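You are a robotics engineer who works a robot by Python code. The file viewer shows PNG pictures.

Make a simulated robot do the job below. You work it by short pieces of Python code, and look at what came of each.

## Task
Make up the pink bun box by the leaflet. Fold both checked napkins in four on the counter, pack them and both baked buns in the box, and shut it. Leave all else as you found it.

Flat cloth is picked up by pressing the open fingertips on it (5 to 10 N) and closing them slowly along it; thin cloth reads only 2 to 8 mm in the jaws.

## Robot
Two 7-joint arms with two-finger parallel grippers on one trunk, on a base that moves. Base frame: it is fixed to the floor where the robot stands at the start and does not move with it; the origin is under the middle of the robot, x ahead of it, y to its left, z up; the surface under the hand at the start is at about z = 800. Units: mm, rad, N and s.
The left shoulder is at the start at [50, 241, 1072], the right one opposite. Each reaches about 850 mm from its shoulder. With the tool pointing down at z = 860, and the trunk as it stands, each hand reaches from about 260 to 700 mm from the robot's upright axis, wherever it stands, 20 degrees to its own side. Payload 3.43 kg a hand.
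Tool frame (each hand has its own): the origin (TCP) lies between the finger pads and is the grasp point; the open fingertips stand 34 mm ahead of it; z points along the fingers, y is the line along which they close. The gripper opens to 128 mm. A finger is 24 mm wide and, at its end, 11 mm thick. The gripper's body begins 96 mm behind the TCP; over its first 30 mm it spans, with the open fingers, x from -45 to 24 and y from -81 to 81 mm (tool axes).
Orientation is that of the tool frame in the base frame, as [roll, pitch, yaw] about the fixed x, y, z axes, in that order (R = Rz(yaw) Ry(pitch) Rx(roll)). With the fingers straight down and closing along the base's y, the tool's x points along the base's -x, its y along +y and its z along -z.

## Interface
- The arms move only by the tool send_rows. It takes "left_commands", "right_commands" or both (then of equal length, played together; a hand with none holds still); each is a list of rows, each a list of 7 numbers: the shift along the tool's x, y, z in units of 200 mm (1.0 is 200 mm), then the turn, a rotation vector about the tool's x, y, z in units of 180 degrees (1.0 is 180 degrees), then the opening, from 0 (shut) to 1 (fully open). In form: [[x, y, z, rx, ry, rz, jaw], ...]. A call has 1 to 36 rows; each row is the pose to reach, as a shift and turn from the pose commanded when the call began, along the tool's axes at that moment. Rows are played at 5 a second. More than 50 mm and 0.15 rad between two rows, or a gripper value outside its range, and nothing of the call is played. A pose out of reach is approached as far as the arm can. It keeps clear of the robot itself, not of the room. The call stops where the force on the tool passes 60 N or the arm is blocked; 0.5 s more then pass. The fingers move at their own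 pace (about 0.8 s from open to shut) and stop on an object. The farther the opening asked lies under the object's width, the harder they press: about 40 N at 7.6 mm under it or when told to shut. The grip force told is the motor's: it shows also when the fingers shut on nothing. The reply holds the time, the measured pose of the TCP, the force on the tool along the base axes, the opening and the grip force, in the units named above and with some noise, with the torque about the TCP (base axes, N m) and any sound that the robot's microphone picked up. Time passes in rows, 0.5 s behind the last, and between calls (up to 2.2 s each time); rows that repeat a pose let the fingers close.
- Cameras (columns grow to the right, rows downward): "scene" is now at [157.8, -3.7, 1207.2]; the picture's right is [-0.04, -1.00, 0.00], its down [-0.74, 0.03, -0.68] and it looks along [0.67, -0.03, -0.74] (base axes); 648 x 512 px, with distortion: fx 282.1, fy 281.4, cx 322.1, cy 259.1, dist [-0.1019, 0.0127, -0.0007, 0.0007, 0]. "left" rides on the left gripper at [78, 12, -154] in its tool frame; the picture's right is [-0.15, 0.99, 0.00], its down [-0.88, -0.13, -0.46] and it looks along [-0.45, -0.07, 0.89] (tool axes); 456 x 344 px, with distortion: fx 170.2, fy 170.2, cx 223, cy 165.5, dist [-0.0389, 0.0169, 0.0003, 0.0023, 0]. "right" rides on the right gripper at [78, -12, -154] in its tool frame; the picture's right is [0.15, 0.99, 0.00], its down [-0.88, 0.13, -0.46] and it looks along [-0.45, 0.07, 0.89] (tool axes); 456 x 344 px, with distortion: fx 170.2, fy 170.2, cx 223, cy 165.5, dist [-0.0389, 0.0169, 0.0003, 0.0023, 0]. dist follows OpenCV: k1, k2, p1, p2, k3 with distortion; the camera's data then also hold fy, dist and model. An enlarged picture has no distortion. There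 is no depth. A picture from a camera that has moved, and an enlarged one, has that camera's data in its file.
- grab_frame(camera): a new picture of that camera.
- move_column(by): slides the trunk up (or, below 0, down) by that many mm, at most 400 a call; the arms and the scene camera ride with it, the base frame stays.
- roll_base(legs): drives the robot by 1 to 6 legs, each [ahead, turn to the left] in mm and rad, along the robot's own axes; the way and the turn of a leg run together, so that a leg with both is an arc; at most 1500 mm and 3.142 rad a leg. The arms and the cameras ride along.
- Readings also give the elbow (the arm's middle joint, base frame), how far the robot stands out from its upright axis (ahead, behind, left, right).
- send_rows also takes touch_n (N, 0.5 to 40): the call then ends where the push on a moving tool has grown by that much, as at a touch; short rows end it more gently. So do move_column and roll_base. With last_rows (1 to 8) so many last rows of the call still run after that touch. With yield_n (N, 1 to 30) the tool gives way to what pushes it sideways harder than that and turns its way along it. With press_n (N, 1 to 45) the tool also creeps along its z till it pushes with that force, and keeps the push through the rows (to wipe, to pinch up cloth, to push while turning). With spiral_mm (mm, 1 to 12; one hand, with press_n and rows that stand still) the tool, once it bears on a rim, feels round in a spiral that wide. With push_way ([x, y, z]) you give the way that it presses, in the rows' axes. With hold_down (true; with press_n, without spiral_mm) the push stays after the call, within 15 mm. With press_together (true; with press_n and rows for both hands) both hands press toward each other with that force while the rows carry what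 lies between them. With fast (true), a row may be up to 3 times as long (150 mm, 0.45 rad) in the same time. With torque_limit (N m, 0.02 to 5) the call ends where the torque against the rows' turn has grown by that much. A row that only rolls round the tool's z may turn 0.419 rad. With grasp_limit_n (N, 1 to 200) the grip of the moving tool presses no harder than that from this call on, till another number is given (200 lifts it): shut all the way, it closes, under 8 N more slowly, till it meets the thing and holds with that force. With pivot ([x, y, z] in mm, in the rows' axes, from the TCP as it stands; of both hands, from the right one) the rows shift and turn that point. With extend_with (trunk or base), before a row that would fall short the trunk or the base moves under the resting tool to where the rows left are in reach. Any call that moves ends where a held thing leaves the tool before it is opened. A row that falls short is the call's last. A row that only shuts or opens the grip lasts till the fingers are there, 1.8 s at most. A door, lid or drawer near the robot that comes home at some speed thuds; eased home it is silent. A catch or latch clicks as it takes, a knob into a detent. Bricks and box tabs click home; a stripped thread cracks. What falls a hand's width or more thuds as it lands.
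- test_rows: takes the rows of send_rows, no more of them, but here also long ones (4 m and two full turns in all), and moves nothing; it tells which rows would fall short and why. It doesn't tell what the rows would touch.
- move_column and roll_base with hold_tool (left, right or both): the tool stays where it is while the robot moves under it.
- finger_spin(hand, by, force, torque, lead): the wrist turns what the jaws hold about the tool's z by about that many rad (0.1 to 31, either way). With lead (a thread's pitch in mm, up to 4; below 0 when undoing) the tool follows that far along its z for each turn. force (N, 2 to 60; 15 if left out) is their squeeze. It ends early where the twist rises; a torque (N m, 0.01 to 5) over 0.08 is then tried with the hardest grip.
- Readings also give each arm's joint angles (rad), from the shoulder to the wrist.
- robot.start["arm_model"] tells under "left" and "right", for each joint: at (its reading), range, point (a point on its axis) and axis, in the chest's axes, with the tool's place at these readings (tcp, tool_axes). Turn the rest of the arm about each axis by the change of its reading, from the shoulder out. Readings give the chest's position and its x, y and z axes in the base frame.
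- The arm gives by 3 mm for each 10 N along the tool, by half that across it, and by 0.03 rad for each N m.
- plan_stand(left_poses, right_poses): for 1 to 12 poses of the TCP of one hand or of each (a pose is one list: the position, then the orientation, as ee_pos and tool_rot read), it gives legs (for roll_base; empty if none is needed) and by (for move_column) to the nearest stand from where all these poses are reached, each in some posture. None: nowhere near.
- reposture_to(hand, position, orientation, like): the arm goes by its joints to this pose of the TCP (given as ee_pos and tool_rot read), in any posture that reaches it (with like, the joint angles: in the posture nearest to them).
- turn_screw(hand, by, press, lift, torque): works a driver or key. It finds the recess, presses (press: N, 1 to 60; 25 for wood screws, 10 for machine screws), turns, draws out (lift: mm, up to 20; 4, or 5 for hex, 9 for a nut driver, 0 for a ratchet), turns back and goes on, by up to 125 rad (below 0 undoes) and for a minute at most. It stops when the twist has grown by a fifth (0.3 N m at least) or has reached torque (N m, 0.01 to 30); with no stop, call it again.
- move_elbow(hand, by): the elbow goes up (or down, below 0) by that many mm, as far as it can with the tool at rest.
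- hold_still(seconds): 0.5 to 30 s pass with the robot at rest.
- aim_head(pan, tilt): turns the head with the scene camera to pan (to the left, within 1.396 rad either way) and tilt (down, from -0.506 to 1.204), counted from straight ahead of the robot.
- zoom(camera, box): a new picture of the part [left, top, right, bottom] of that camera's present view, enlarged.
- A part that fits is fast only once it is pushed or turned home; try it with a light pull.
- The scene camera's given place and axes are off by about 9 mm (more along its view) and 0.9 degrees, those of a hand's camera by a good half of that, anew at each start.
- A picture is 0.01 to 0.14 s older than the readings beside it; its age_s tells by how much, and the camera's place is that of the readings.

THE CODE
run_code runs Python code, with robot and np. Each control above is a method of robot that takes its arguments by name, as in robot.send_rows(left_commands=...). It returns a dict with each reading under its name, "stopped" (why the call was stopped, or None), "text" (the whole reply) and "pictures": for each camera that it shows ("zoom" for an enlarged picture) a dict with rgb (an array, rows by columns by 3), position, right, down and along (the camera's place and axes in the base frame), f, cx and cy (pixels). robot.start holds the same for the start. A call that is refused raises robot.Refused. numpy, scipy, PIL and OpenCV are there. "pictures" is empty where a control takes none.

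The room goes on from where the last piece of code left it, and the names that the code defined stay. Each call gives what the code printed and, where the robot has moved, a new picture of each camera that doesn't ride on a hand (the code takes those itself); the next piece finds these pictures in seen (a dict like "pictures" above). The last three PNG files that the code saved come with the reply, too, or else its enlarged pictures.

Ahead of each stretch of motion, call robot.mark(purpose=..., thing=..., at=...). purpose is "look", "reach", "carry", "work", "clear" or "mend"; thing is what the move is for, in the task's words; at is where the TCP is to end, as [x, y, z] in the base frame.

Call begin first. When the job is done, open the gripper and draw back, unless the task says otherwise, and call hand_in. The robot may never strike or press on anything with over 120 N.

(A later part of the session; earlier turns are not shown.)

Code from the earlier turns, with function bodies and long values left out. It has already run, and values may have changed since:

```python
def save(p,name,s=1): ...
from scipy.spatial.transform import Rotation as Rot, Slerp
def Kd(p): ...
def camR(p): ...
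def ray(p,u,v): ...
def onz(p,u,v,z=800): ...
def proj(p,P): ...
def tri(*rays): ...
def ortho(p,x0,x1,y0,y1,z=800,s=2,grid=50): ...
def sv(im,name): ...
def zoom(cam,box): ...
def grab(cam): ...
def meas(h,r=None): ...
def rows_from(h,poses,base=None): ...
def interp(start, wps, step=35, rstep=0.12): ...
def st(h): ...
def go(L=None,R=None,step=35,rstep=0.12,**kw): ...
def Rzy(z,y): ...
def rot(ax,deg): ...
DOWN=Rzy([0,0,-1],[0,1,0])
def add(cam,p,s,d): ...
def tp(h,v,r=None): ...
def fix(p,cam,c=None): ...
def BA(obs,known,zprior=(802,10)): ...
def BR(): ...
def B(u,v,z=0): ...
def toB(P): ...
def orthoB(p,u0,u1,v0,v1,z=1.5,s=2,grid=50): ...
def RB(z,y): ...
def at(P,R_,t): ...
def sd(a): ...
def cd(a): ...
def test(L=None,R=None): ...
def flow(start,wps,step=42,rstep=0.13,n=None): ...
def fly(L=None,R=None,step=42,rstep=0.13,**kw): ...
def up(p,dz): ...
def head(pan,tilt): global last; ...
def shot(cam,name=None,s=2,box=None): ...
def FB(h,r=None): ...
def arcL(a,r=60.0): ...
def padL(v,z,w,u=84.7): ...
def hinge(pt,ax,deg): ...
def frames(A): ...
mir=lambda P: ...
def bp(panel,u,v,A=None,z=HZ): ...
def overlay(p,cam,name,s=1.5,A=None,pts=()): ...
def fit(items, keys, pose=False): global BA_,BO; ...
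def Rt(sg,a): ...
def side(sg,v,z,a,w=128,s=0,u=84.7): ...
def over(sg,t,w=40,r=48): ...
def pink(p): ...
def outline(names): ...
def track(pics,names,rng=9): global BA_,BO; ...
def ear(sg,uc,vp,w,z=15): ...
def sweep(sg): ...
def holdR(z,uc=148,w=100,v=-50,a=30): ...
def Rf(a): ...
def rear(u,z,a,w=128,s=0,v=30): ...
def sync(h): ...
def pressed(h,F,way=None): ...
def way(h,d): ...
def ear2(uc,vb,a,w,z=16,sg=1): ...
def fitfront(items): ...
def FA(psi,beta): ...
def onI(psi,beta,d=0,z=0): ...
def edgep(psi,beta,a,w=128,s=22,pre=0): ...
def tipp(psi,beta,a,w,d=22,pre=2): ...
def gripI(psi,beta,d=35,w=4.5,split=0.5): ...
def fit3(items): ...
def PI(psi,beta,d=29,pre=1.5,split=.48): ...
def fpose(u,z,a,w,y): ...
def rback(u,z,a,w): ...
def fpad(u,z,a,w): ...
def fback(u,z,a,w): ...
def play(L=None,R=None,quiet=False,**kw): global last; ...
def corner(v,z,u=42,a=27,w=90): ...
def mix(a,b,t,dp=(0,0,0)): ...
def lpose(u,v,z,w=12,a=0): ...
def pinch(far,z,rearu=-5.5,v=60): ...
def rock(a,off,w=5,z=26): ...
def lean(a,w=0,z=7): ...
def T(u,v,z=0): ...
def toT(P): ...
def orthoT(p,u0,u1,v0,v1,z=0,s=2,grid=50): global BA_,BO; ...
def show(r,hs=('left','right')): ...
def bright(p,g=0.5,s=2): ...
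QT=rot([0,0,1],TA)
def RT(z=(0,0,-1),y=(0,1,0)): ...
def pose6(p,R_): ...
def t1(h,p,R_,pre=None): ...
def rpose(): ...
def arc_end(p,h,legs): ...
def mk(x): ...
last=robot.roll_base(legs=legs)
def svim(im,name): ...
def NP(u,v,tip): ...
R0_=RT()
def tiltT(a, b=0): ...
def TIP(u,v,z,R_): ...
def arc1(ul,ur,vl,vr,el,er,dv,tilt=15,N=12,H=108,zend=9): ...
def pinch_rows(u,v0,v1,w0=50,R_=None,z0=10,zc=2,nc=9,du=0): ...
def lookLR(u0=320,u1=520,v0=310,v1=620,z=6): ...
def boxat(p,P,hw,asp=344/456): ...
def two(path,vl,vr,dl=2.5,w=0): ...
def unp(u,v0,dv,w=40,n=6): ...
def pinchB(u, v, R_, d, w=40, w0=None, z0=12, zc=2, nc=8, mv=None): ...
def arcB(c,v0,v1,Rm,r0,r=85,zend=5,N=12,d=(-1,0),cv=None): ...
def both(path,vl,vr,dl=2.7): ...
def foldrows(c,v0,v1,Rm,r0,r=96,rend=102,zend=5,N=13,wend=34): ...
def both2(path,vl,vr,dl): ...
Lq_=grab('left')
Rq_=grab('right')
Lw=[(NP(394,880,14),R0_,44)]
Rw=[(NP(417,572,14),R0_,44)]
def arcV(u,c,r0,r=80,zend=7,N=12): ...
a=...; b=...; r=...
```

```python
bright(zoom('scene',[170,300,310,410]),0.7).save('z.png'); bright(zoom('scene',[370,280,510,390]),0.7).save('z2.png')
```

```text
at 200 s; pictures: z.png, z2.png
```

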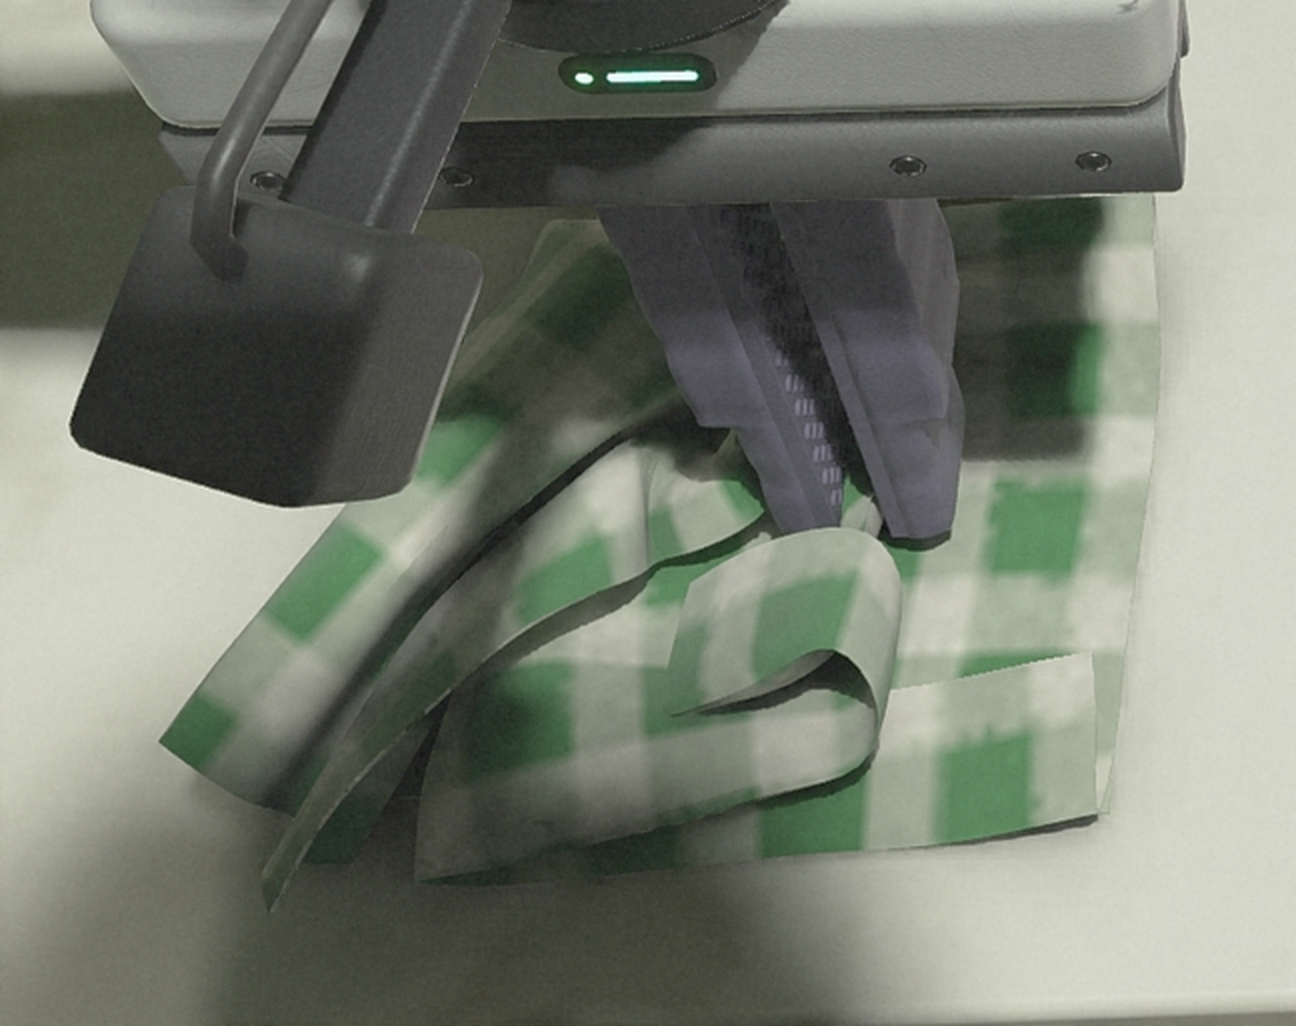

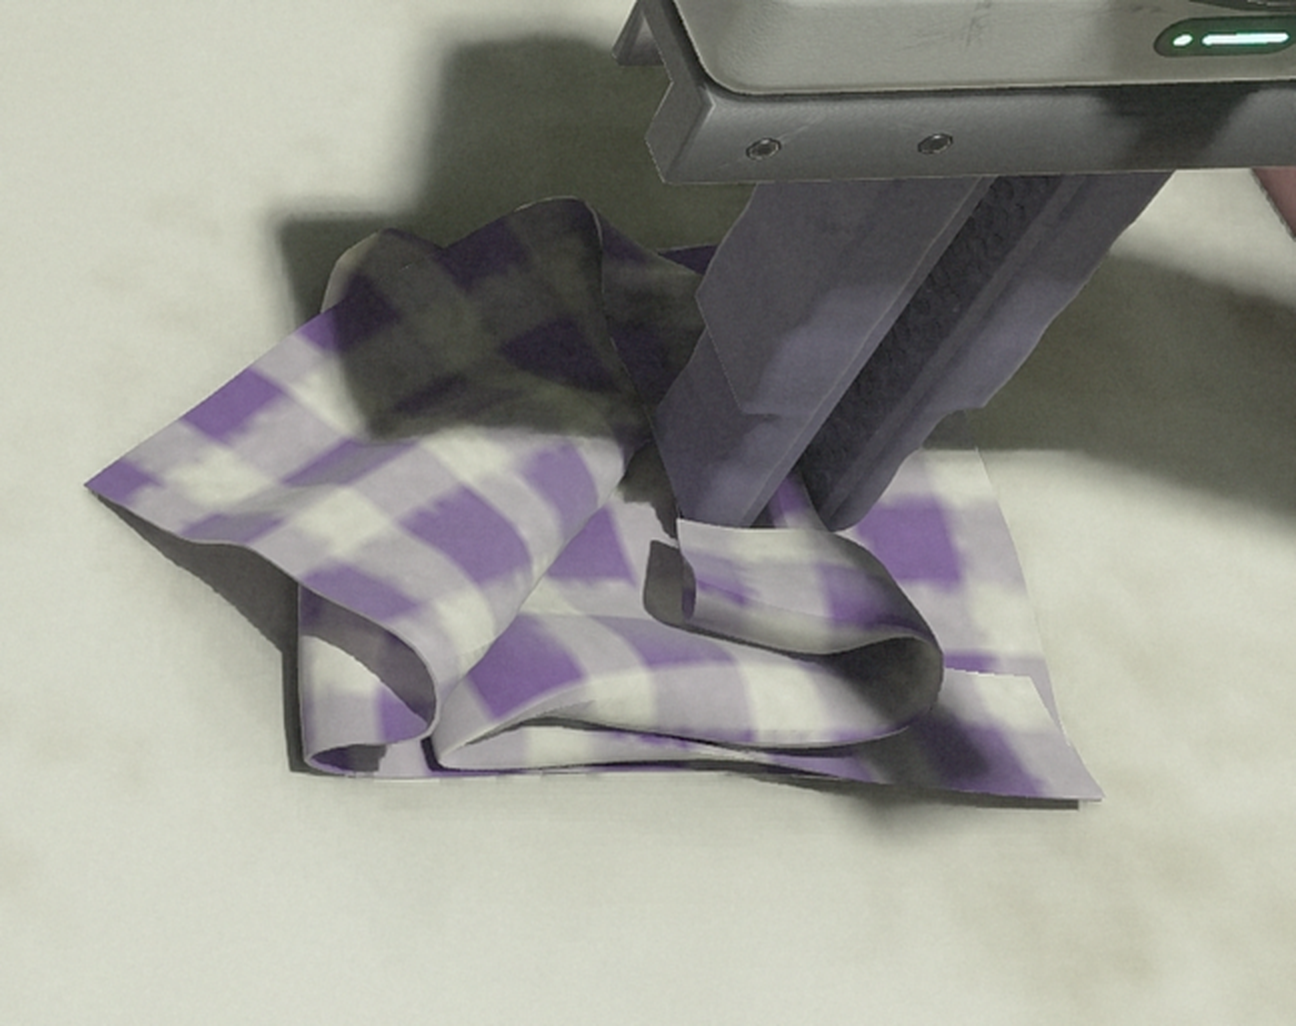

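```python
def finV(u,e):
    return [(NP(u,e+dv,z),R0_,w) for dv,z,w in [(-3,16,0),(-13,22,0),(-24,18,0),(-30,11,0),(-31,8,0),(-29,8,14),(-24,8,24),(-19,8,34),(-19,8,34)]]
def upV(u,e):
    return [(NP(u,e+dv,z),R0_,w) for dv,z,w in [(-21,16,36),(-26,34,40),(-20,62,44)]]
robot.mark(purpose='work',thing='checked napkins: second folds, lay the edge down',at=NP(394,678,8).tolist())
play(finV(394,697),finV(417,387))
robot.mark(purpose='clear',thing='checked napkins',at=NP(394,677,62).tolist())
play(upV(394,697),upV(417,387))
a=zoom('left',[130,20,390,216]); b=zoom('right',[130,20,390,216]); bright(a,0.7).save('l1.png'); bright(b,0.7).save('r1.png')
o1=orthoT(fix(a,'left'),300,490,630,830,5,3,20); o2=orthoT(fix(b,'right'),320,510,320,520,5,3,20)
svim(((np.hstack([np.array(o1),np.array(o2)])/255.)**0.6*255).astype('uint8'),'o1.png')
```

```text
t 202.4 stopped: None
  left [503.2 601.1 843.2] [-179.9   -0.6  170. ] F [-0.4, -1.3, -0.7] T [0.28, -0.26, 0.03] w 33.9 g 0.2 q [1.7, 0.45, -1.68, 2.04, -1.48, 1.47, -1.58] el [534.0, 899.0, 1109.0]
  right [472.8 290.5 843.7] [-179.5   -0.4  169.8] F [1.2, -1.0, 0.5] T [0.18, 0.08, -0.16] w 33.7 g 0.0 q [1.56, 1.08, -1.54, 2.16, -1.56, 1.6, -2.04] el [277.0, 65.0, 1074.1]
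  > left joints allow a turn about the tool's z of: [1.396, -5.236]
  > right joints allow a turn about the tool's z of: [5.061, -0.873]
t 203.5 stopped: None
  left [503.6 599.7 897.9] [-179.8   -0.5  170. ] F [3.1, 0.9, -0.7] T [-0.08, 0.5, 0.04] w 44.2 g 0.0 q [1.8, 0.45, -1.61, 2.01, -1.35, 1.54, -1.6] el [529.0, 900.0, 1138.0]
  right [473.1 289.7 897.7] [-179.5   -0.4  169.8] F [-0.4, 0.6, -0.5] T [-0.21, -0.07, -0.18] w 43.6 g 0.0 q [1.66, 1.07, -1.46, 2.14, -1.43, 1.72, -2.04] el [280.0, 67.0, 1091.0]
  > left joints allow a turn about the tool's z of: [1.396, -5.411]
  > right joints allow a turn about the tool's z of: [5.061, -0.873]
at 204 s; pictures: scene, l1.png, r1.png, o1.png
```

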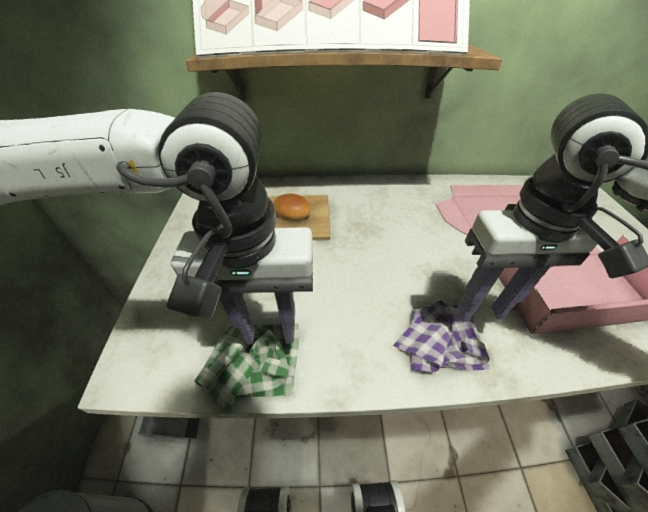

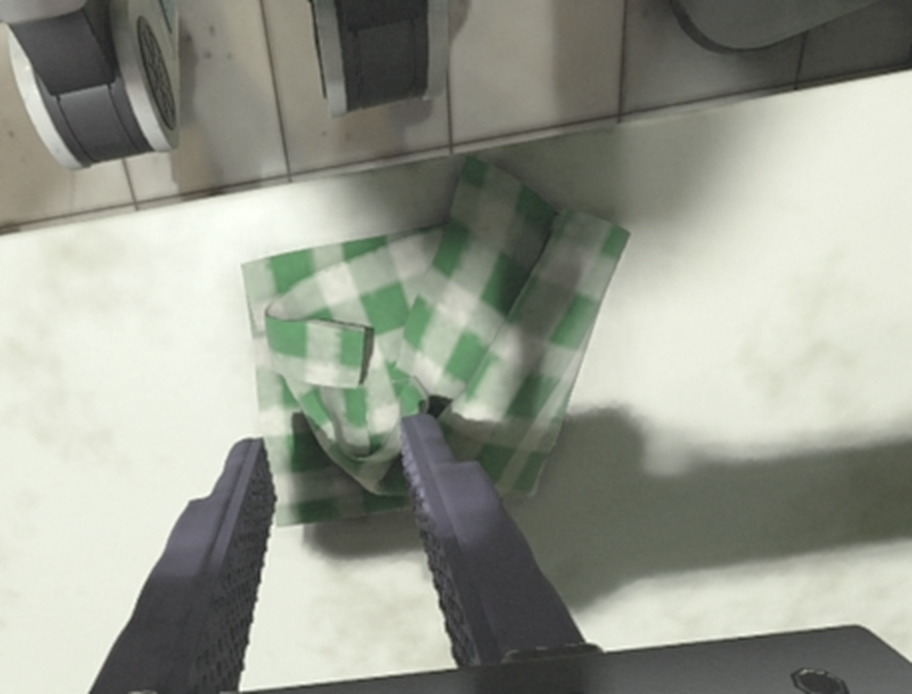

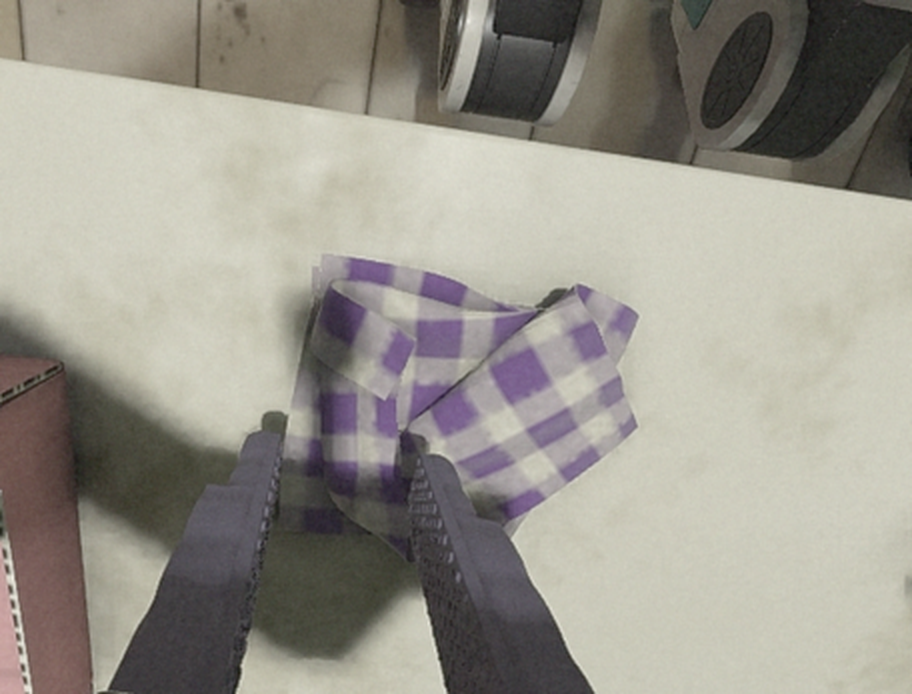

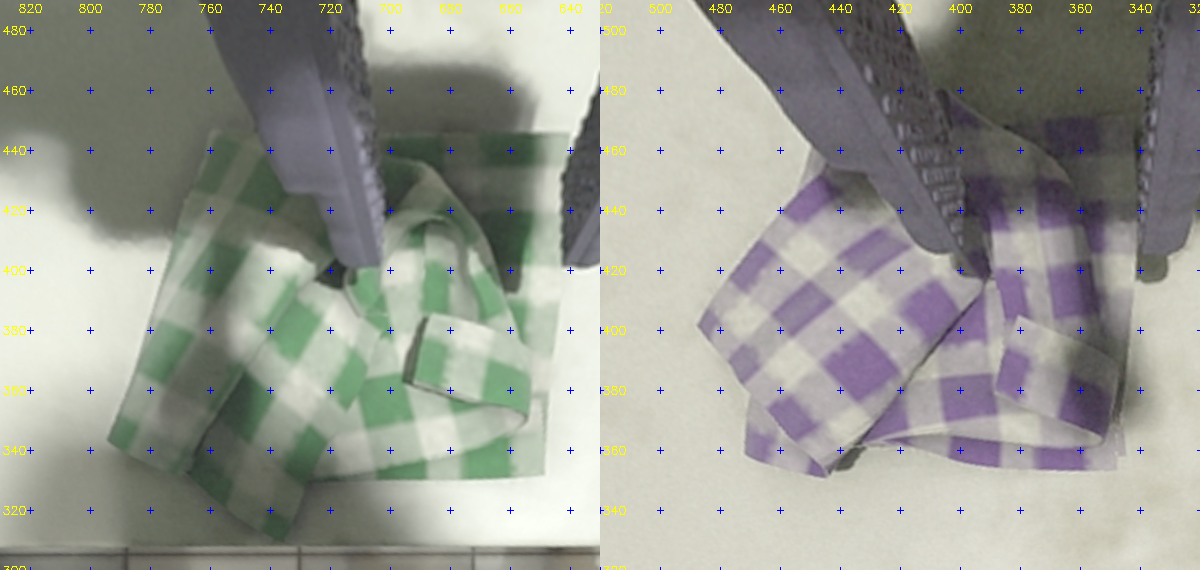

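```python
za=zoom('scene',[185,310,315,413]); zb=zoom('scene',[380,285,510,388])
bright(za,0.7).save('z.png'); bright(zb,0.7).save('z2.png')
o1=orthoT(fix(za,'scene'),300,490,630,830,8,3,20); o2=orthoT(fix(zb,'scene'),320,510,320,520,8,3,20)
svim(((np.hstack([np.array(o1),np.array(o2)])/255.)**0.6*255).astype('uint8'),'o1.png')
```

```text
at 204 s; pictures: z.png, z2.png, o1.png
```

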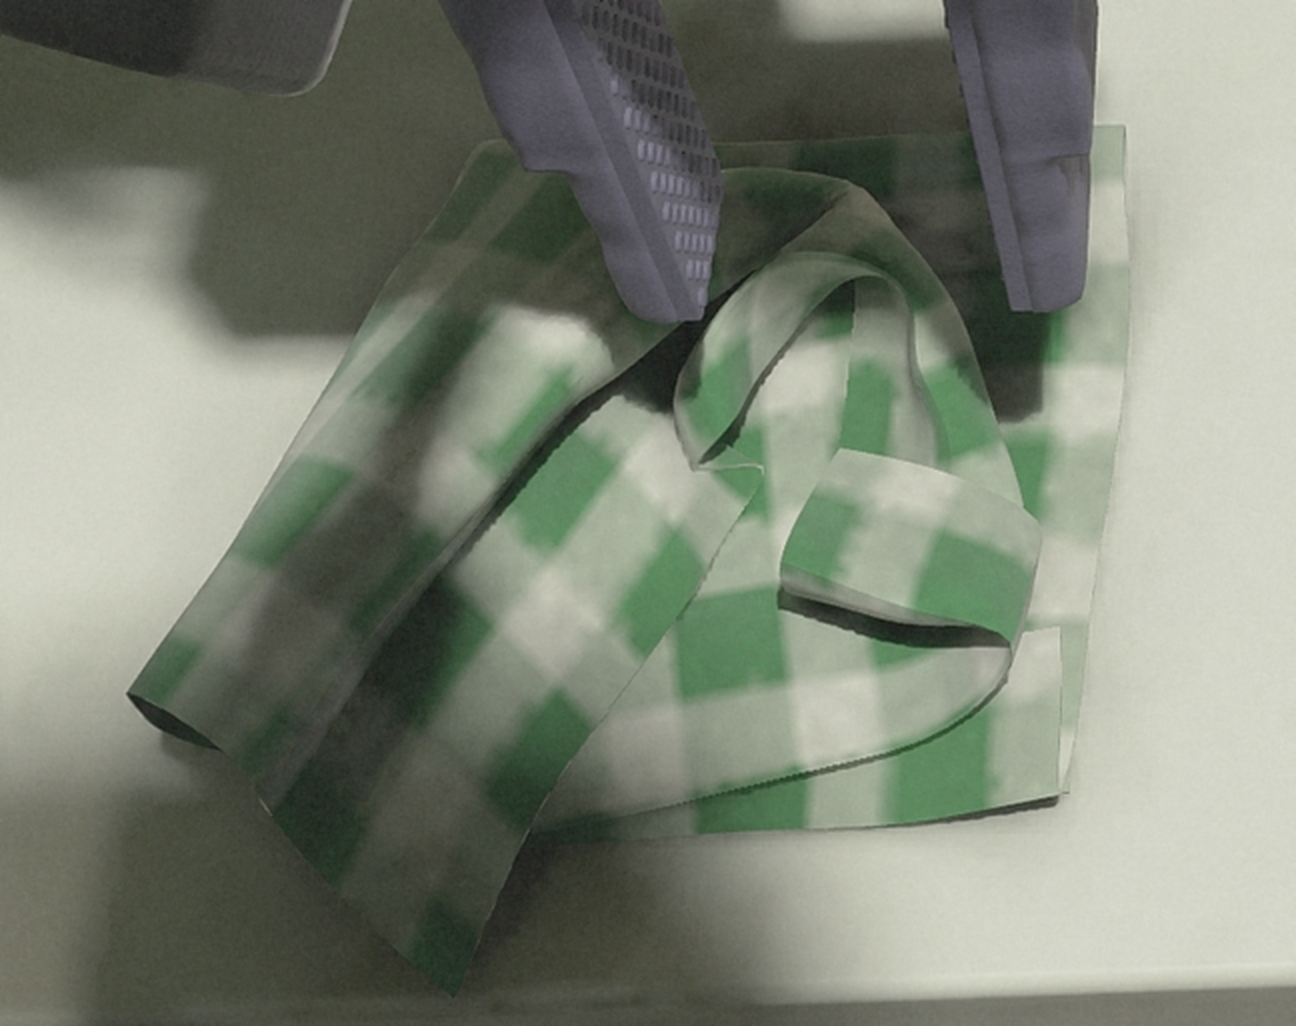

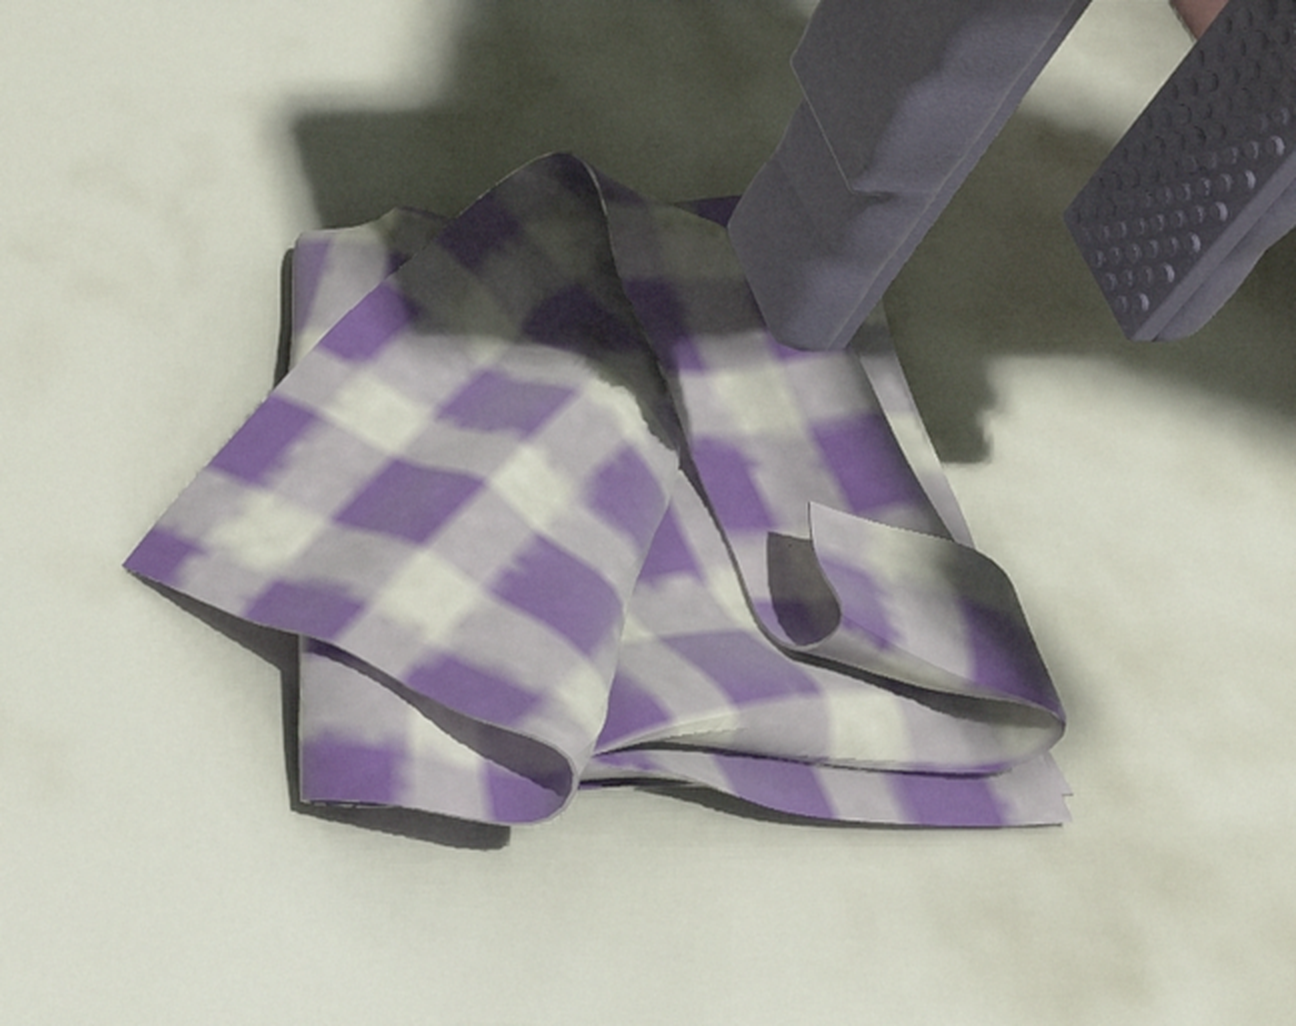

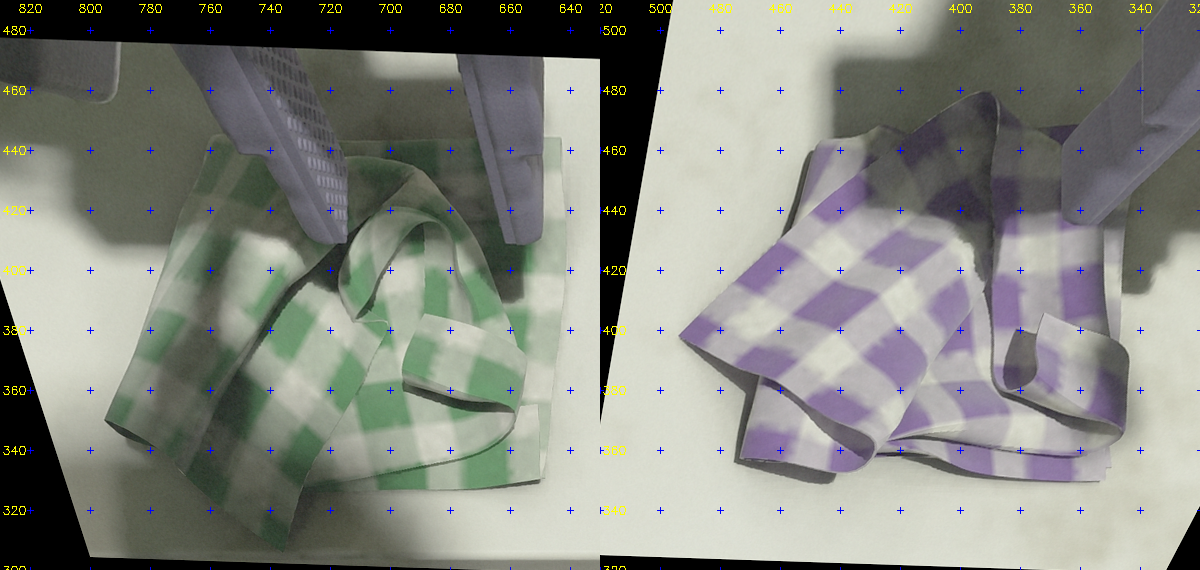

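```python
def RH(sg,a): return QT@rot([0,1,0],-a)@rot([0,0,1],90*sg)@DOWN
print(np.round(QT.T@RH(1,80),2))
def seq(h,sg,v,du,a=80):
    # poses as they would be with the base backed up by du
    return [(NP(350+du*0.3,v,90),RH(sg,0),50),(TIP(290+du*0.6,v,70,RH(sg,45)),RH(sg,45),50),(TIP(270+du,v,0,RH(sg,a)),RH(sg,a),50),(TIP(302+du,v,0,RH(sg,a)),RH(sg,a),50),(TIP(280+du,v,280,RH(sg,55)),RH(sg,55),0),(TIP(430+du,v,110,RH(sg,45)),RH(sg,45),0),(TIP(302+du,v,18,RH(sg,70)),RH(sg,70),0)]
for du in (150,200,250):
  for vl,vr in((765,462),(830,400)):
    r=robot.test_rows(left_commands=rows_from('left',seq('left',1,vl,du)),right_commands=rows_from('right',seq('right',-1,vr,du))); print(du,vl,vr,r['text'][:500],'\n')
```

```text
[[-0.  -0.2  1. ]
 [-1.   0.  -0. ]
 [-0.  -1.  -0.2]]
150 765 462 left hand would fall short: row 2, 3, 4, 5, 6, 7 (row 2: joint 4 at its end (1 is at the shoulder); short by 26.0 mm and 0.436 rad; no clear posture reaches the last pose from here; it does with the base -100.0 mm ahead and 0.0 to the left; it does with the tool turned by [-0.087, -0.175, -0.175] rad about the base axes; with extend_with the robot looks for a place from which the rows are in reach)
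right hand would fall short: row 2, 3, 4, 5, 6, 7 (row 2: joint 4 at its end (1 is at the shoulder 

150 830 400 left hand would fall short: row 2, 3, 4, 5, 6, 7 (row 2: joint 4 at its end (1 is at the shoulder); short by 29.0 mm and 0.506 rad; the last pose is in reach with the trunk moved by 50.0 mm; with extend_with the robot looks for a place from which the rows are in reach)
right hand would fall short: row 2, 3, 4, 5, 6, 7 (row 2: joint 4 at its end (1 is at the shoulder); short by 31.0 mm and 0.524 rad; the last pose is in reach with the trunk moved by 50.0 mm; with extend_with the robot looks for a 

200 765 462 left hand would fall short: row 2, 3, 4, 5, 7 (row 2: joint 4 at its end (1 is at the shoulder); short by 16.0 mm and 0.349 rad; another posture of the arm reaches the last pose; with extend_with the robot looks for a place from which the rows are in reach)
right hand would fall short: row 2, 3, 4, 5, 7 (row 2: joint 4 at its end (1 is at the shoulder); short by 18.0 mm and 0.384 rad; another posture of the arm reaches the last pose; with extend_with the robot looks for a place from which the ro 

200 830 400 left hand would fall short: row 2, 3, 4, 5, 7 (row 2: joint 4 at its end (1 is at the shoulder); short by 19.0 mm and 0.419 rad; another posture of the arm reaches the last pose; with extend_with the robot looks for a place from which the rows are in reach)
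right hand would fall short: row 2, 3, 4, 5, 7 (row 2: joint 4 at its end (1 is at the shoulder); short by 21.0 mm and 0.436 rad; the last pose is in reach with the trunk moved by 50.0 mm; with extend_with the robot looks for a place from whi 

250 765 462 left hand would fall short: row 2, 3, 4, 5, 7 (row 2: joint 4 at its end (1 is at the shoulder); short by 9.0 mm and 0.227 rad; another posture of the arm reaches the last pose; with extend_with the robot looks for a place from which the rows are in reach)
right hand would fall short: row 2, 3, 4, 5, 7 (row 2: joint 4 at its end (1 is at the shoulder); short by 11.0 mm and 0.262 rad; another posture of the arm reaches the last pose; with extend_with the robot looks for a place from which the row 

250 830 400 left hand would fall short: row 2, 3, 4, 5, 7 (row 2: joint 4 at its end (1 is at the shoulder); short by 12.0 mm and 0.297 rad; another posture of the arm reaches the last pose; with extend_with the robot looks for a place from which the rows are in reach)
right hand would fall short: row 2, 3, 4, 5, 7 (row 2: joint 4 at its end (1 is at the shoulder); short by 13.0 mm and 0.367 rad; another posture of the arm reaches the last pose; with extend_with the robot looks for a place from which the ro
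at 204 s; pictures: scene
```

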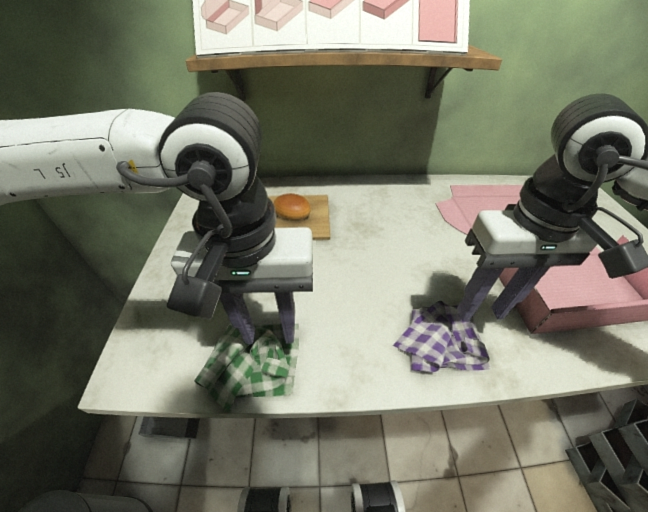

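```python
def seq(h,sg,v,du,a=80):
    return [(NP(340+du,v,60),RH(sg,0),50),(TIP(290+du,v,45,RH(sg,40)),RH(sg,40),50),(TIP(272+du,v,0,RH(sg,a)),RH(sg,a),50),(TIP(302+du,v,0,RH(sg,a)),RH(sg,a),50),(TIP(285+du,v,280,RH(sg,60)),RH(sg,60),0),(TIP(430+du,v,110,RH(sg,50)),RH(sg,50),0),(TIP(302+du,v,18,RH(sg,70)),RH(sg,70),0)]
for du in (230,280,330):
  for a_ in (80,):
    r=robot.test_rows(left_commands=rows_from('left',seq('left',1,765,du,a_)),right_commands=rows_from('right',seq('right',-1,462,du,a_))); print(du,a_,r['text'][:900],'\n')
```

```text
230 80 left hand would fall short: row 3, 4, 5, 6, 7 (row 3: joint 3, 5 at its end (1 is at the shoulder); short by 33.0 mm and 0.349 rad; another posture of the arm reaches the last pose; with extend_with the robot looks for a place from which the rows are in reach)
right hand would fall short: row 3, 4, 5, 6, 7 (row 3: joint 3, 4, 5 at its end (1 is at the shoulder); short by 34.0 mm and 0.367 rad; another posture of the arm reaches the last pose; with extend_with the robot looks for a place from which the rows are in reach) 

280 80 left hand would fall short: row 3, 4, 5, 7 (row 3: joint 3, 5 at its end (1 is at the shoulder); short by 33.0 mm and 0.349 rad; another posture of the arm reaches the last pose; with extend_with the robot looks for a place from which the rows are in reach)
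right hand would fall short: row 3, 4, 5, 7 (row 3: joint 3, 5 at its end (1 is at the shoulder); short by 33.0 mm and 0.349 rad; another posture of the arm reaches the last pose; with extend_with the robot looks for a place from which the rows are in reach) 

330 80 left hand would fall short: row 3, 4, 5, 7 (row 3: joint 3, 5 at its end (1 is at the shoulder); short by 31.0 mm and 0.332 rad; another posture of the arm reaches the last pose; with extend_with the robot looks for a place from which the rows are in reach)
right hand would fall short: row 3, 4, 5, 7 (row 3: joint 5 at its end (1 is at the shoulder); short by 33.0 mm and 0.349 rad; another posture of the arm reaches the last pose; with extend_with the robot looks for a place from which the rows are in reach)
at 204 s; pictures: scene
```

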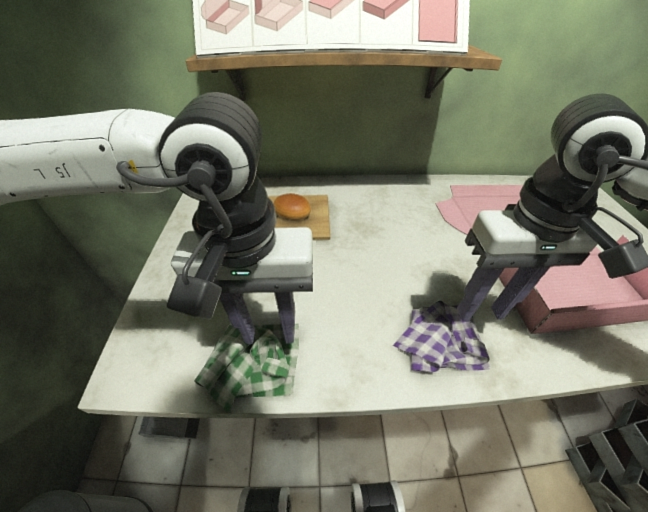

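```python
from scipy.optimize import least_squares
AM=robot.start['arm_model']
def FK(h,q):
    m=AM[h]; Rr=np.eye(3); t=np.zeros(3); pts=[]
    for i in range(7):
        a=np.array(m['axis'][i]); p=np.array(m['point'][i]); pts.append(Rr@p+t)
        Ri=Rot.from_rotvec(a/np.linalg.norm(a)*(q[i]-m['at'][i])).as_matrix()
        t=Rr@(p-Ri@p)+t; Rr=Rr@Ri
    return Rr@np.array(m['tcp'])+t, Rr@np.array(m['tool_axes']).T, pts
def chest(r=None):
    r=r or last; return np.array(r['chest position']),np.array(r['chest axes']).T
cp,cR=chest()
for h in('left','right'):
    p,R_,pts=FK(h,last[h+'_joint angles']); print(cR@p+cp,meas(h)[0],np.round(np.abs(cR@R_-meas(h)[1]).max(),3),np.linalg.norm(pts[3]-pts[1]),np.linalg.norm(pts[5]-pts[3]))
def IK(h,p,R_,q0,elz=None,wq=0.02):
    rg=np.array(AM[h]['range'])
    def f(q):
        P,Q,pts=FK(h,q); e=list((P-p)/10)+list(Rot.from_matrix(R_.T@Q).as_rotvec()*30)+list(wq*(q-q0))
        if elz is not None: e.append((pts[3][2]-elz)/200)
        return e
    s=least_squares(f,np.clip(q0,rg[:,0]+.01,rg[:,1]-.01),bounds=(rg[:,0],rg[:,1]))
    P,Q,pts=FK(h,s.x); return s.x,np.linalg.norm(P-p),np.linalg.norm(Rot.from_matrix(R_.T@Q).as_rotvec()),pts
def RHl(sg,a): return rot([0,1,0],-a)@rot([0,0,1],90*sg)@DOWN
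for dz,xt in((0,560),(0,620),(-150,560),(-150,620)):
  print('trunk',dz,'tip x',xt)
  for a_ in (80,):
    R_=RHl(1,a_); p=np.array([xt,150,800-1072-dz])-34*R_[:,2]
    for elz in (-300,-250,-200,-150,-100,-50):
        q,e,ea,pts=IK('left',p,R_,np.array([0.5,0.5,-0.6,1.8,-1.0,0.5,-0.5]),elz)
        print('  ',a_,elz,np.round(q,2),round(e,1),round(ea,2),np.round(pts[3]))
```

```text
[503.7 599.7 897.7] [503.6 599.7 897.9] 0.002 310.70627072952993 300.74481179659716
[473.  289.7 898.2] [473.1 289.7 897.7] 0.001 310.584679981376 300.7434496580708
trunk 0 tip x 560
   80 -300 [-0.2 -0.4  0.   2.1 -2.9  0.4 -2.2] 11.7 0.07 [  -2.  120. -281.]
   80 -250 [-0.2 -0.4  0.   2.1 -2.9  0.4 -2.2] 11.7 0.07 [  -2.  120. -281.]
   80 -200 [-0.2 -0.4  0.   2.1 -2.9  0.4 -2.2] 11.7 0.07 [  -2.  120. -281.]
   80 -150 [-0.2 -0.4  0.   2.1 -2.9  0.4 -2.2] 11.7 0.07 [  -2.  120. -281.]
   80 -100 [-0.2 -0.4  0.   2.1 -2.9  0.4 -2.2] 11.7 0.07 [  -2.  120. -281.]
   80 -50 [-0.2 -0.4  0.   2.1 -2.9  0.4 -2.2] 11.7 0.07 [  -3.  120. -281.]
trunk 0 tip x 620
   80 -300 [-0.  -0.4  0.1  1.9 -2.9  0.4 -2.2] 12.6 0.08 [  59.  122. -287.]
   80 -250 [-0.  -0.4  0.1  1.9 -2.9  0.4 -2.2] 12.6 0.08 [  59.  122. -287.]
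   80 -200 [-0.  -0.4  0.1  1.9 -2.9  0.4 -2.2] 12.6 0.08 [  59.  122. -287.]
   80 -150 [-0.  -0.4  0.1  1.9 -2.9  0.4 -2.2] 12.6 0.08 [  59.  122. -287.]
   80 -100 [-0.  -0.4  0.1  1.9 -2.9  0.4 -2.2] 12.6 0.08 [  59.  122. -287.]
   80 -50 [-0.  -0.4  0.1  1.9 -2.9  0.4 -2.2] 12.6 0.08 [  59.  122. -287.]
trunk -150 tip x 560
   80 -300 [ 2.2  0.3 -2.6  2.4 -2.9  1.5  1. ] 3.7 0.02 [296. 315. 174.]
   80 -250 [ 2.2  0.3 -2.6  2.4 -2.9  1.5  1. ] 3.7 0.02 [296. 315. 174.]
   80 -200 [ 2.2  0.3 -2.6  2.4 -2.9  1.5  1. ] 3.8 0.02 [296. 315. 174.]
   80 -150 [ 2.2  0.3 -2.6  2.4 -2.9  1.5  1. ] 3.8 0.02 [296. 315. 174.]
   80 -100 [ 2.2  0.3 -2.6  2.4 -2.9  1.5  1. ] 3.8 0.02 [296. 316. 174.]
   80 -50 [ 2.2  0.3 -2.6  2.4 -2.9  1.5  1. ] 3.9 0.02 [296. 316. 175.]
trunk -150 tip x 620
   80 -300 [ 2.2  0.3 -2.6  2.1 -2.9  1.3  0.9] 5.2 0.03 [301. 318. 167.]
   80 -250 [ 2.2  0.3 -2.6  2.1 -2.9  1.3  0.9] 5.2 0.03 [301. 318. 167.]
   80 -200 [ 2.2  0.3 -2.6  2.1 -2.9  1.3  0.9] 5.2 0.03 [300. 318. 167.]
   80 -150 [ 2.2  0.3 -2.6  2.1 -2.9  1.3  0.9] 5.3 0.03 [300. 318. 167.]
   80 -100 [ 2.2  0.3 -2.6  2.1 -2.9  1.3  0.9] 5.3 0.03 [300. 318. 167.]
   80 -50 [ 2.2  0.3 -2.6  2.1 -2.9  1.3  0.9] 5.3 0.03 [300. 318. 167.]
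at 204 s; pictures: none, as the robot has not moved
```

```python
for xt in (500,560):
  for h,sg,y in(('left',1,150),('right',-1,-160)):
    print(h,'tip x',xt)
    q=np.array([0.9,0.9,-1.0,2.0,-0.5,-0.7,-0.5])
    for (dx,z,a_,elz) in [(-30,0,80,-170),(0,0,80,-170),(-20,280,65,-100),(125,110,50,-100),(0,18,70,-150),(-20,180,45,-60),(0,30,0,0)]:
        R_=RHl(sg,a_); p=np.array([xt+dx,y,800-1072+z])-34*R_[:,2]
        q,e,ea,pts=IK(h,p,R_,q,elz)
        print('  ',(dx,z,a_),np.round(q,2).tolist(),round(e,1),round(ea,2),np.round(pts[3]))
```

```text
left tip x 500
   (-30, 0, 80) [0.77, 0.78, -1.75, 2.29, -0.75, -1.61, -3.0] 0.0 0.0 [ 211.  446. -170.]
   (0, 0, 80) [0.79, 0.78, -1.68, 2.23, -0.68, -1.53, -3.0] 0.0 0.0 [ 215.  444. -167.]
   (-20, 280, 65) [2.29, 0.79, -1.71, 2.47, 1.05, -1.54, -3.0] 1.1 0.0 [226. 448. 151.]
   (125, 110, 50) [2.16, 0.54, -2.26, 1.94, 0.93, -0.95, -3.0] 0.9 0.0 [286. 386. 141.]
   (0, 18, 70) [1.08, 0.79, -1.77, 2.36, -0.29, -1.6, -3.0] 0.1 0.0 [ 253.  447. -114.]
   (-20, 180, 45) [2.5, 0.67, -2.14, 2.35, 1.3, -1.16, -3.0] 2.2 0.01 [210. 421. 197.]
   (0, 30, 0) [2.2, 0.38, -2.35, 2.05, 1.57, -0.9, -3.0] 68.4 0.35 [295. 344. 161.]
right tip x 500
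   (-30, 0, 80) [0.74, 0.82, -1.72, 2.3, -0.76, -1.57, -3.0] 0.0 0.0 [ 200. -455. -168.]
   (0, 0, 80) [0.76, 0.82, -1.66, 2.24, -0.7, -1.49, -3.0] 0.0 0.0 [ 206. -453. -165.]
   (-20, 280, 65) [2.37, 0.83, -1.8, 2.48, 1.06, -1.47, -3.0] 1.2 0.0 [ 209. -456.  158.]
   (125, 110, 50) [2.18, 0.55, -2.29, 1.95, 0.92, -0.92, -3.0] 0.9 0.0 [ 280. -391.  145.]
   (0, 18, 70) [1.07, 0.83, -1.77, 2.37, -0.3, -1.57, -3.0] 0.1 0.0 [ 245. -456. -111.]
   (-20, 180, 45) [2.6, 0.66, -2.25, 2.36, 1.31, -1.07, -3.0] 2.3 0.01 [ 192. -419.  211.]
   (0, 30, 0) [2.28, 0.34, -2.48, 2.08, 1.57, -0.76, -3.0] 68.5 0.35 [ 285. -333.  181.]
left tip x 560
   (-30, 0, 80) [0.81, 0.76, -1.63, 2.16, -0.63, -1.45, -3.0] 0.0 0.0 [ 222.  441. -164.]
   (0, 0, 80) [0.84, 0.75, -1.59, 2.08, -0.58, -1.37, -3.0] 0.0 0.0 [ 229.  437. -162.]
   (-20, 280, 65) [2.44, 0.72, -2.01, 2.29, 0.99, -1.27, -3.0] 1.1 0.0 [214. 432. 182.]
   (125, 110, 50) [2.23, 0.32, -2.49, 1.68, 1.08, -0.66, -3.0] 0.9 0.0 [295. 327. 170.]
   (0, 18, 70) [1.15, 0.76, -1.73, 2.18, -0.18, -1.44, -3.0] 0.1 0.0 [ 266.  441. -100.]
   (-20, 180, 45) [2.72, 0.36, -2.54, 2.15, 1.39, -0.7, -3.0] 2.4 0.01 [185. 341. 261.]
   (0, 30, 0) [2.27, 0.24, -2.57, 1.94, 1.55, -0.63, -3.0] 77.4 0.42 [294. 304. 182.]
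right tip x 560
   (-30, 0, 80) [0.79, 0.8, -1.6, 2.17, -0.64, -1.42, -3.0] 0.0 0.0 [ 213. -450. -163.]
   (0, 0, 80) [0.82, 0.78, -1.56, 2.09, -0.59, -1.35, -3.0] 0.0 0.0 [ 221. -445. -160.]
   (-20, 280, 65) [2.5, 0.74, -2.07, 2.3, 0.99, -1.23, -3.0] 1.1 0.0 [ 202. -438.  187.]
   (125, 110, 50) [2.24, 0.34, -2.51, 1.69, 1.07, -0.64, -3.0] 0.9 0.0 [ 292. -333.  172.]
   (0, 18, 70) [1.15, 0.8, -1.73, 2.2, -0.19, -1.41, -3.0] 0.1 0.0 [ 259. -450.  -97.]
   (-20, 180, 45) [2.73, 0.38, -2.57, 2.17, 1.37, -0.69, -3.0] 3.2 0.02 [ 181. -346.  261.]
   (0, 30, 0) [2.26, 0.26, -2.57, 1.95, 1.53, -0.65, -3.0] 78.3 0.43 [ 293. -311.  180.]
at 204 s; pictures: none, as the robot has not moved
```

```python
for xt in (500,550):
  for h,sg,y in(('left',-1,150),('right',1,-160)):
    print(h,'tip x',xt)
    q=np.array([0.9,0.9,-1.0,2.0,-0.5,-0.7,0])
    for (dx,z,a_,elz) in [(-30,0,80,-170),(0,0,80,-170),(-20,280,65,-100),(125,110,50,-100),(0,18,70,-150),(-20,180,45,-60),(0,30,0,0)]:
        R_=RHl(sg,a_); p=np.array([xt+dx,y,800-1072+z])-34*R_[:,2]
        q,e,ea,pts=IK(h,p,R_,q,elz)
        print('  ',(dx,z,a_),np.round(q,2).tolist(),round(e,1),round(ea,2),np.round(pts[3]))
```

```text
left tip x 500
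   (-30, 0, 80) [0.77, 0.78, -1.75, 2.29, -0.75, -1.61, 0.14] 0.0 0.0 [ 210.  446. -170.]
   (0, 0, 80) [0.77, 0.78, -1.66, 2.23, -0.69, -1.52, 0.13] 0.0 0.0 [ 212.  445. -170.]
   (-20, 280, 65) [1.53, 0.66, -0.95, 2.47, 0.79, -2.01, -0.24] 0.5 0.0 [306. 417.   2.]
   (125, 110, 50) [1.15, 0.6, -1.02, 1.93, 0.54, -1.56, -0.54] 0.0 0.0 [ 297.  402. -100.]
   (0, 18, 70) [0.86, 0.8, -1.55, 2.36, -0.35, -1.55, -0.01] 0.0 0.0 [ 225.  450. -150.]
   (-20, 180, 45) [1.33, 0.63, -0.91, 2.34, 0.92, -2.01, -0.29] 0.0 0.0 [305. 411. -49.]
   (0, 30, 0) [1.56, 0.57, -1.47, 1.57, 1.56, -1.66, -0.57] 0.0 0.0 [322. 391.  -0.]
right tip x 500
   (-30, 0, 80) [0.72, 0.83, -1.7, 2.3, -0.77, -1.56, 0.13] 0.0 0.0 [ 197. -456. -170.]
   (0, 0, 80) [0.73, 0.82, -1.62, 2.24, -0.71, -1.48, 0.12] 0.0 0.0 [ 200. -454. -170.]
   (-20, 280, 65) [1.49, 0.68, -0.9, 2.48, 0.78, -2.01, -0.28] 0.4 0.0 [ 301. -424.   -8.]
   (125, 110, 50) [1.14, 0.63, -1.0, 1.94, 0.55, -1.54, -0.55] 0.0 0.0 [ 291. -409. -100.]
   (0, 18, 70) [0.82, 0.84, -1.51, 2.37, -0.35, -1.52, -0.02] 0.0 0.0 [ 213. -459. -150.]
   (-20, 180, 45) [1.3, 0.66, -0.87, 2.35, 0.92, -2.01, -0.32] 0.0 0.0 [ 299. -418.  -55.]
   (0, 30, 0) [1.56, 0.59, -1.47, 1.58, 1.57, -1.66, -0.59] 0.0 0.0 [ 318. -398.   -0.]
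left tip x 550
   (-30, 0, 80) [0.77, 0.77, -1.61, 2.18, -0.66, -1.46, 0.12] 0.0 0.0 [ 214.  443. -170.]
   (0, 0, 80) [0.78, 0.75, -1.54, 2.1, -0.61, -1.38, 0.11] 0.0 0.0 [ 219.  439. -170.]
   (-20, 280, 65) [1.27, 0.51, -0.74, 2.32, 0.51, -2.01, -0.57] 0.2 0.0 [319. 380. -69.]
   (125, 110, 50) [1.16, 0.52, -0.99, 1.72, 0.53, -1.46, -0.65] 0.0 0.0 [ 309.  380. -100.]
   (0, 18, 70) [0.87, 0.77, -1.44, 2.22, -0.26, -1.42, -0.06] 0.0 0.0 [ 232.  444. -150.]
   (-20, 180, 45) [1.3, 0.6, -0.9, 2.18, 0.82, -1.92, -0.44] 0.0 0.0 [308. 404. -60.]
   (0, 30, 0) [1.56, 0.46, -1.47, 1.31, 1.54, -1.67, -0.73] 0.0 0.0 [337. 360.  -0.]
right tip x 550
   (-30, 0, 80) [0.73, 0.81, -1.57, 2.19, -0.67, -1.42, 0.11] 0.0 0.0 [ 203. -451. -170.]
   (0, 0, 80) [0.75, 0.79, -1.51, 2.11, -0.62, -1.35, 0.1] 0.0 0.0 [ 210. -446. -170.]
   (-20, 280, 65) [1.23, 0.52, -0.69, 2.33, 0.51, -2.01, -0.61] 0.1 0.0 [ 315. -384.  -77.]
   (125, 110, 50) [1.16, 0.54, -0.98, 1.73, 0.54, -1.45, -0.66] 0.0 0.0 [ 305. -387. -100.]
   (0, 18, 70) [0.84, 0.81, -1.41, 2.23, -0.27, -1.39, -0.07] 0.0 0.0 [ 223. -451. -150.]
   (-20, 180, 45) [1.29, 0.64, -0.88, 2.19, 0.84, -1.91, -0.45] 0.0 0.0 [ 302. -413.  -60.]
   (0, 30, 0) [1.56, 0.48, -1.47, 1.32, 1.54, -1.67, -0.74] 0.0 0.0 [ 334. -367.   -0.]
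at 204 s; pictures: none, as the robot has not moved
```

```python
o1=orthoT(fix(Lq_,'left'),-1100,300,-100,1500,-800,0.5,100); o2=orthoT(fix(Rq_,'right'),-1100,300,-100,1500,-800,0.5,100)
svim(((np.hstack([np.array(o1),np.array(o2)])/255.)**0.6*255).astype('uint8'),'o1.png')
bright(Lq_,0.6).save('l1.png'); bright(Rq_,0.6).save('r1.png')
```

```text
at 204 s; pictures: o1.png, l1.png, r1.png
```

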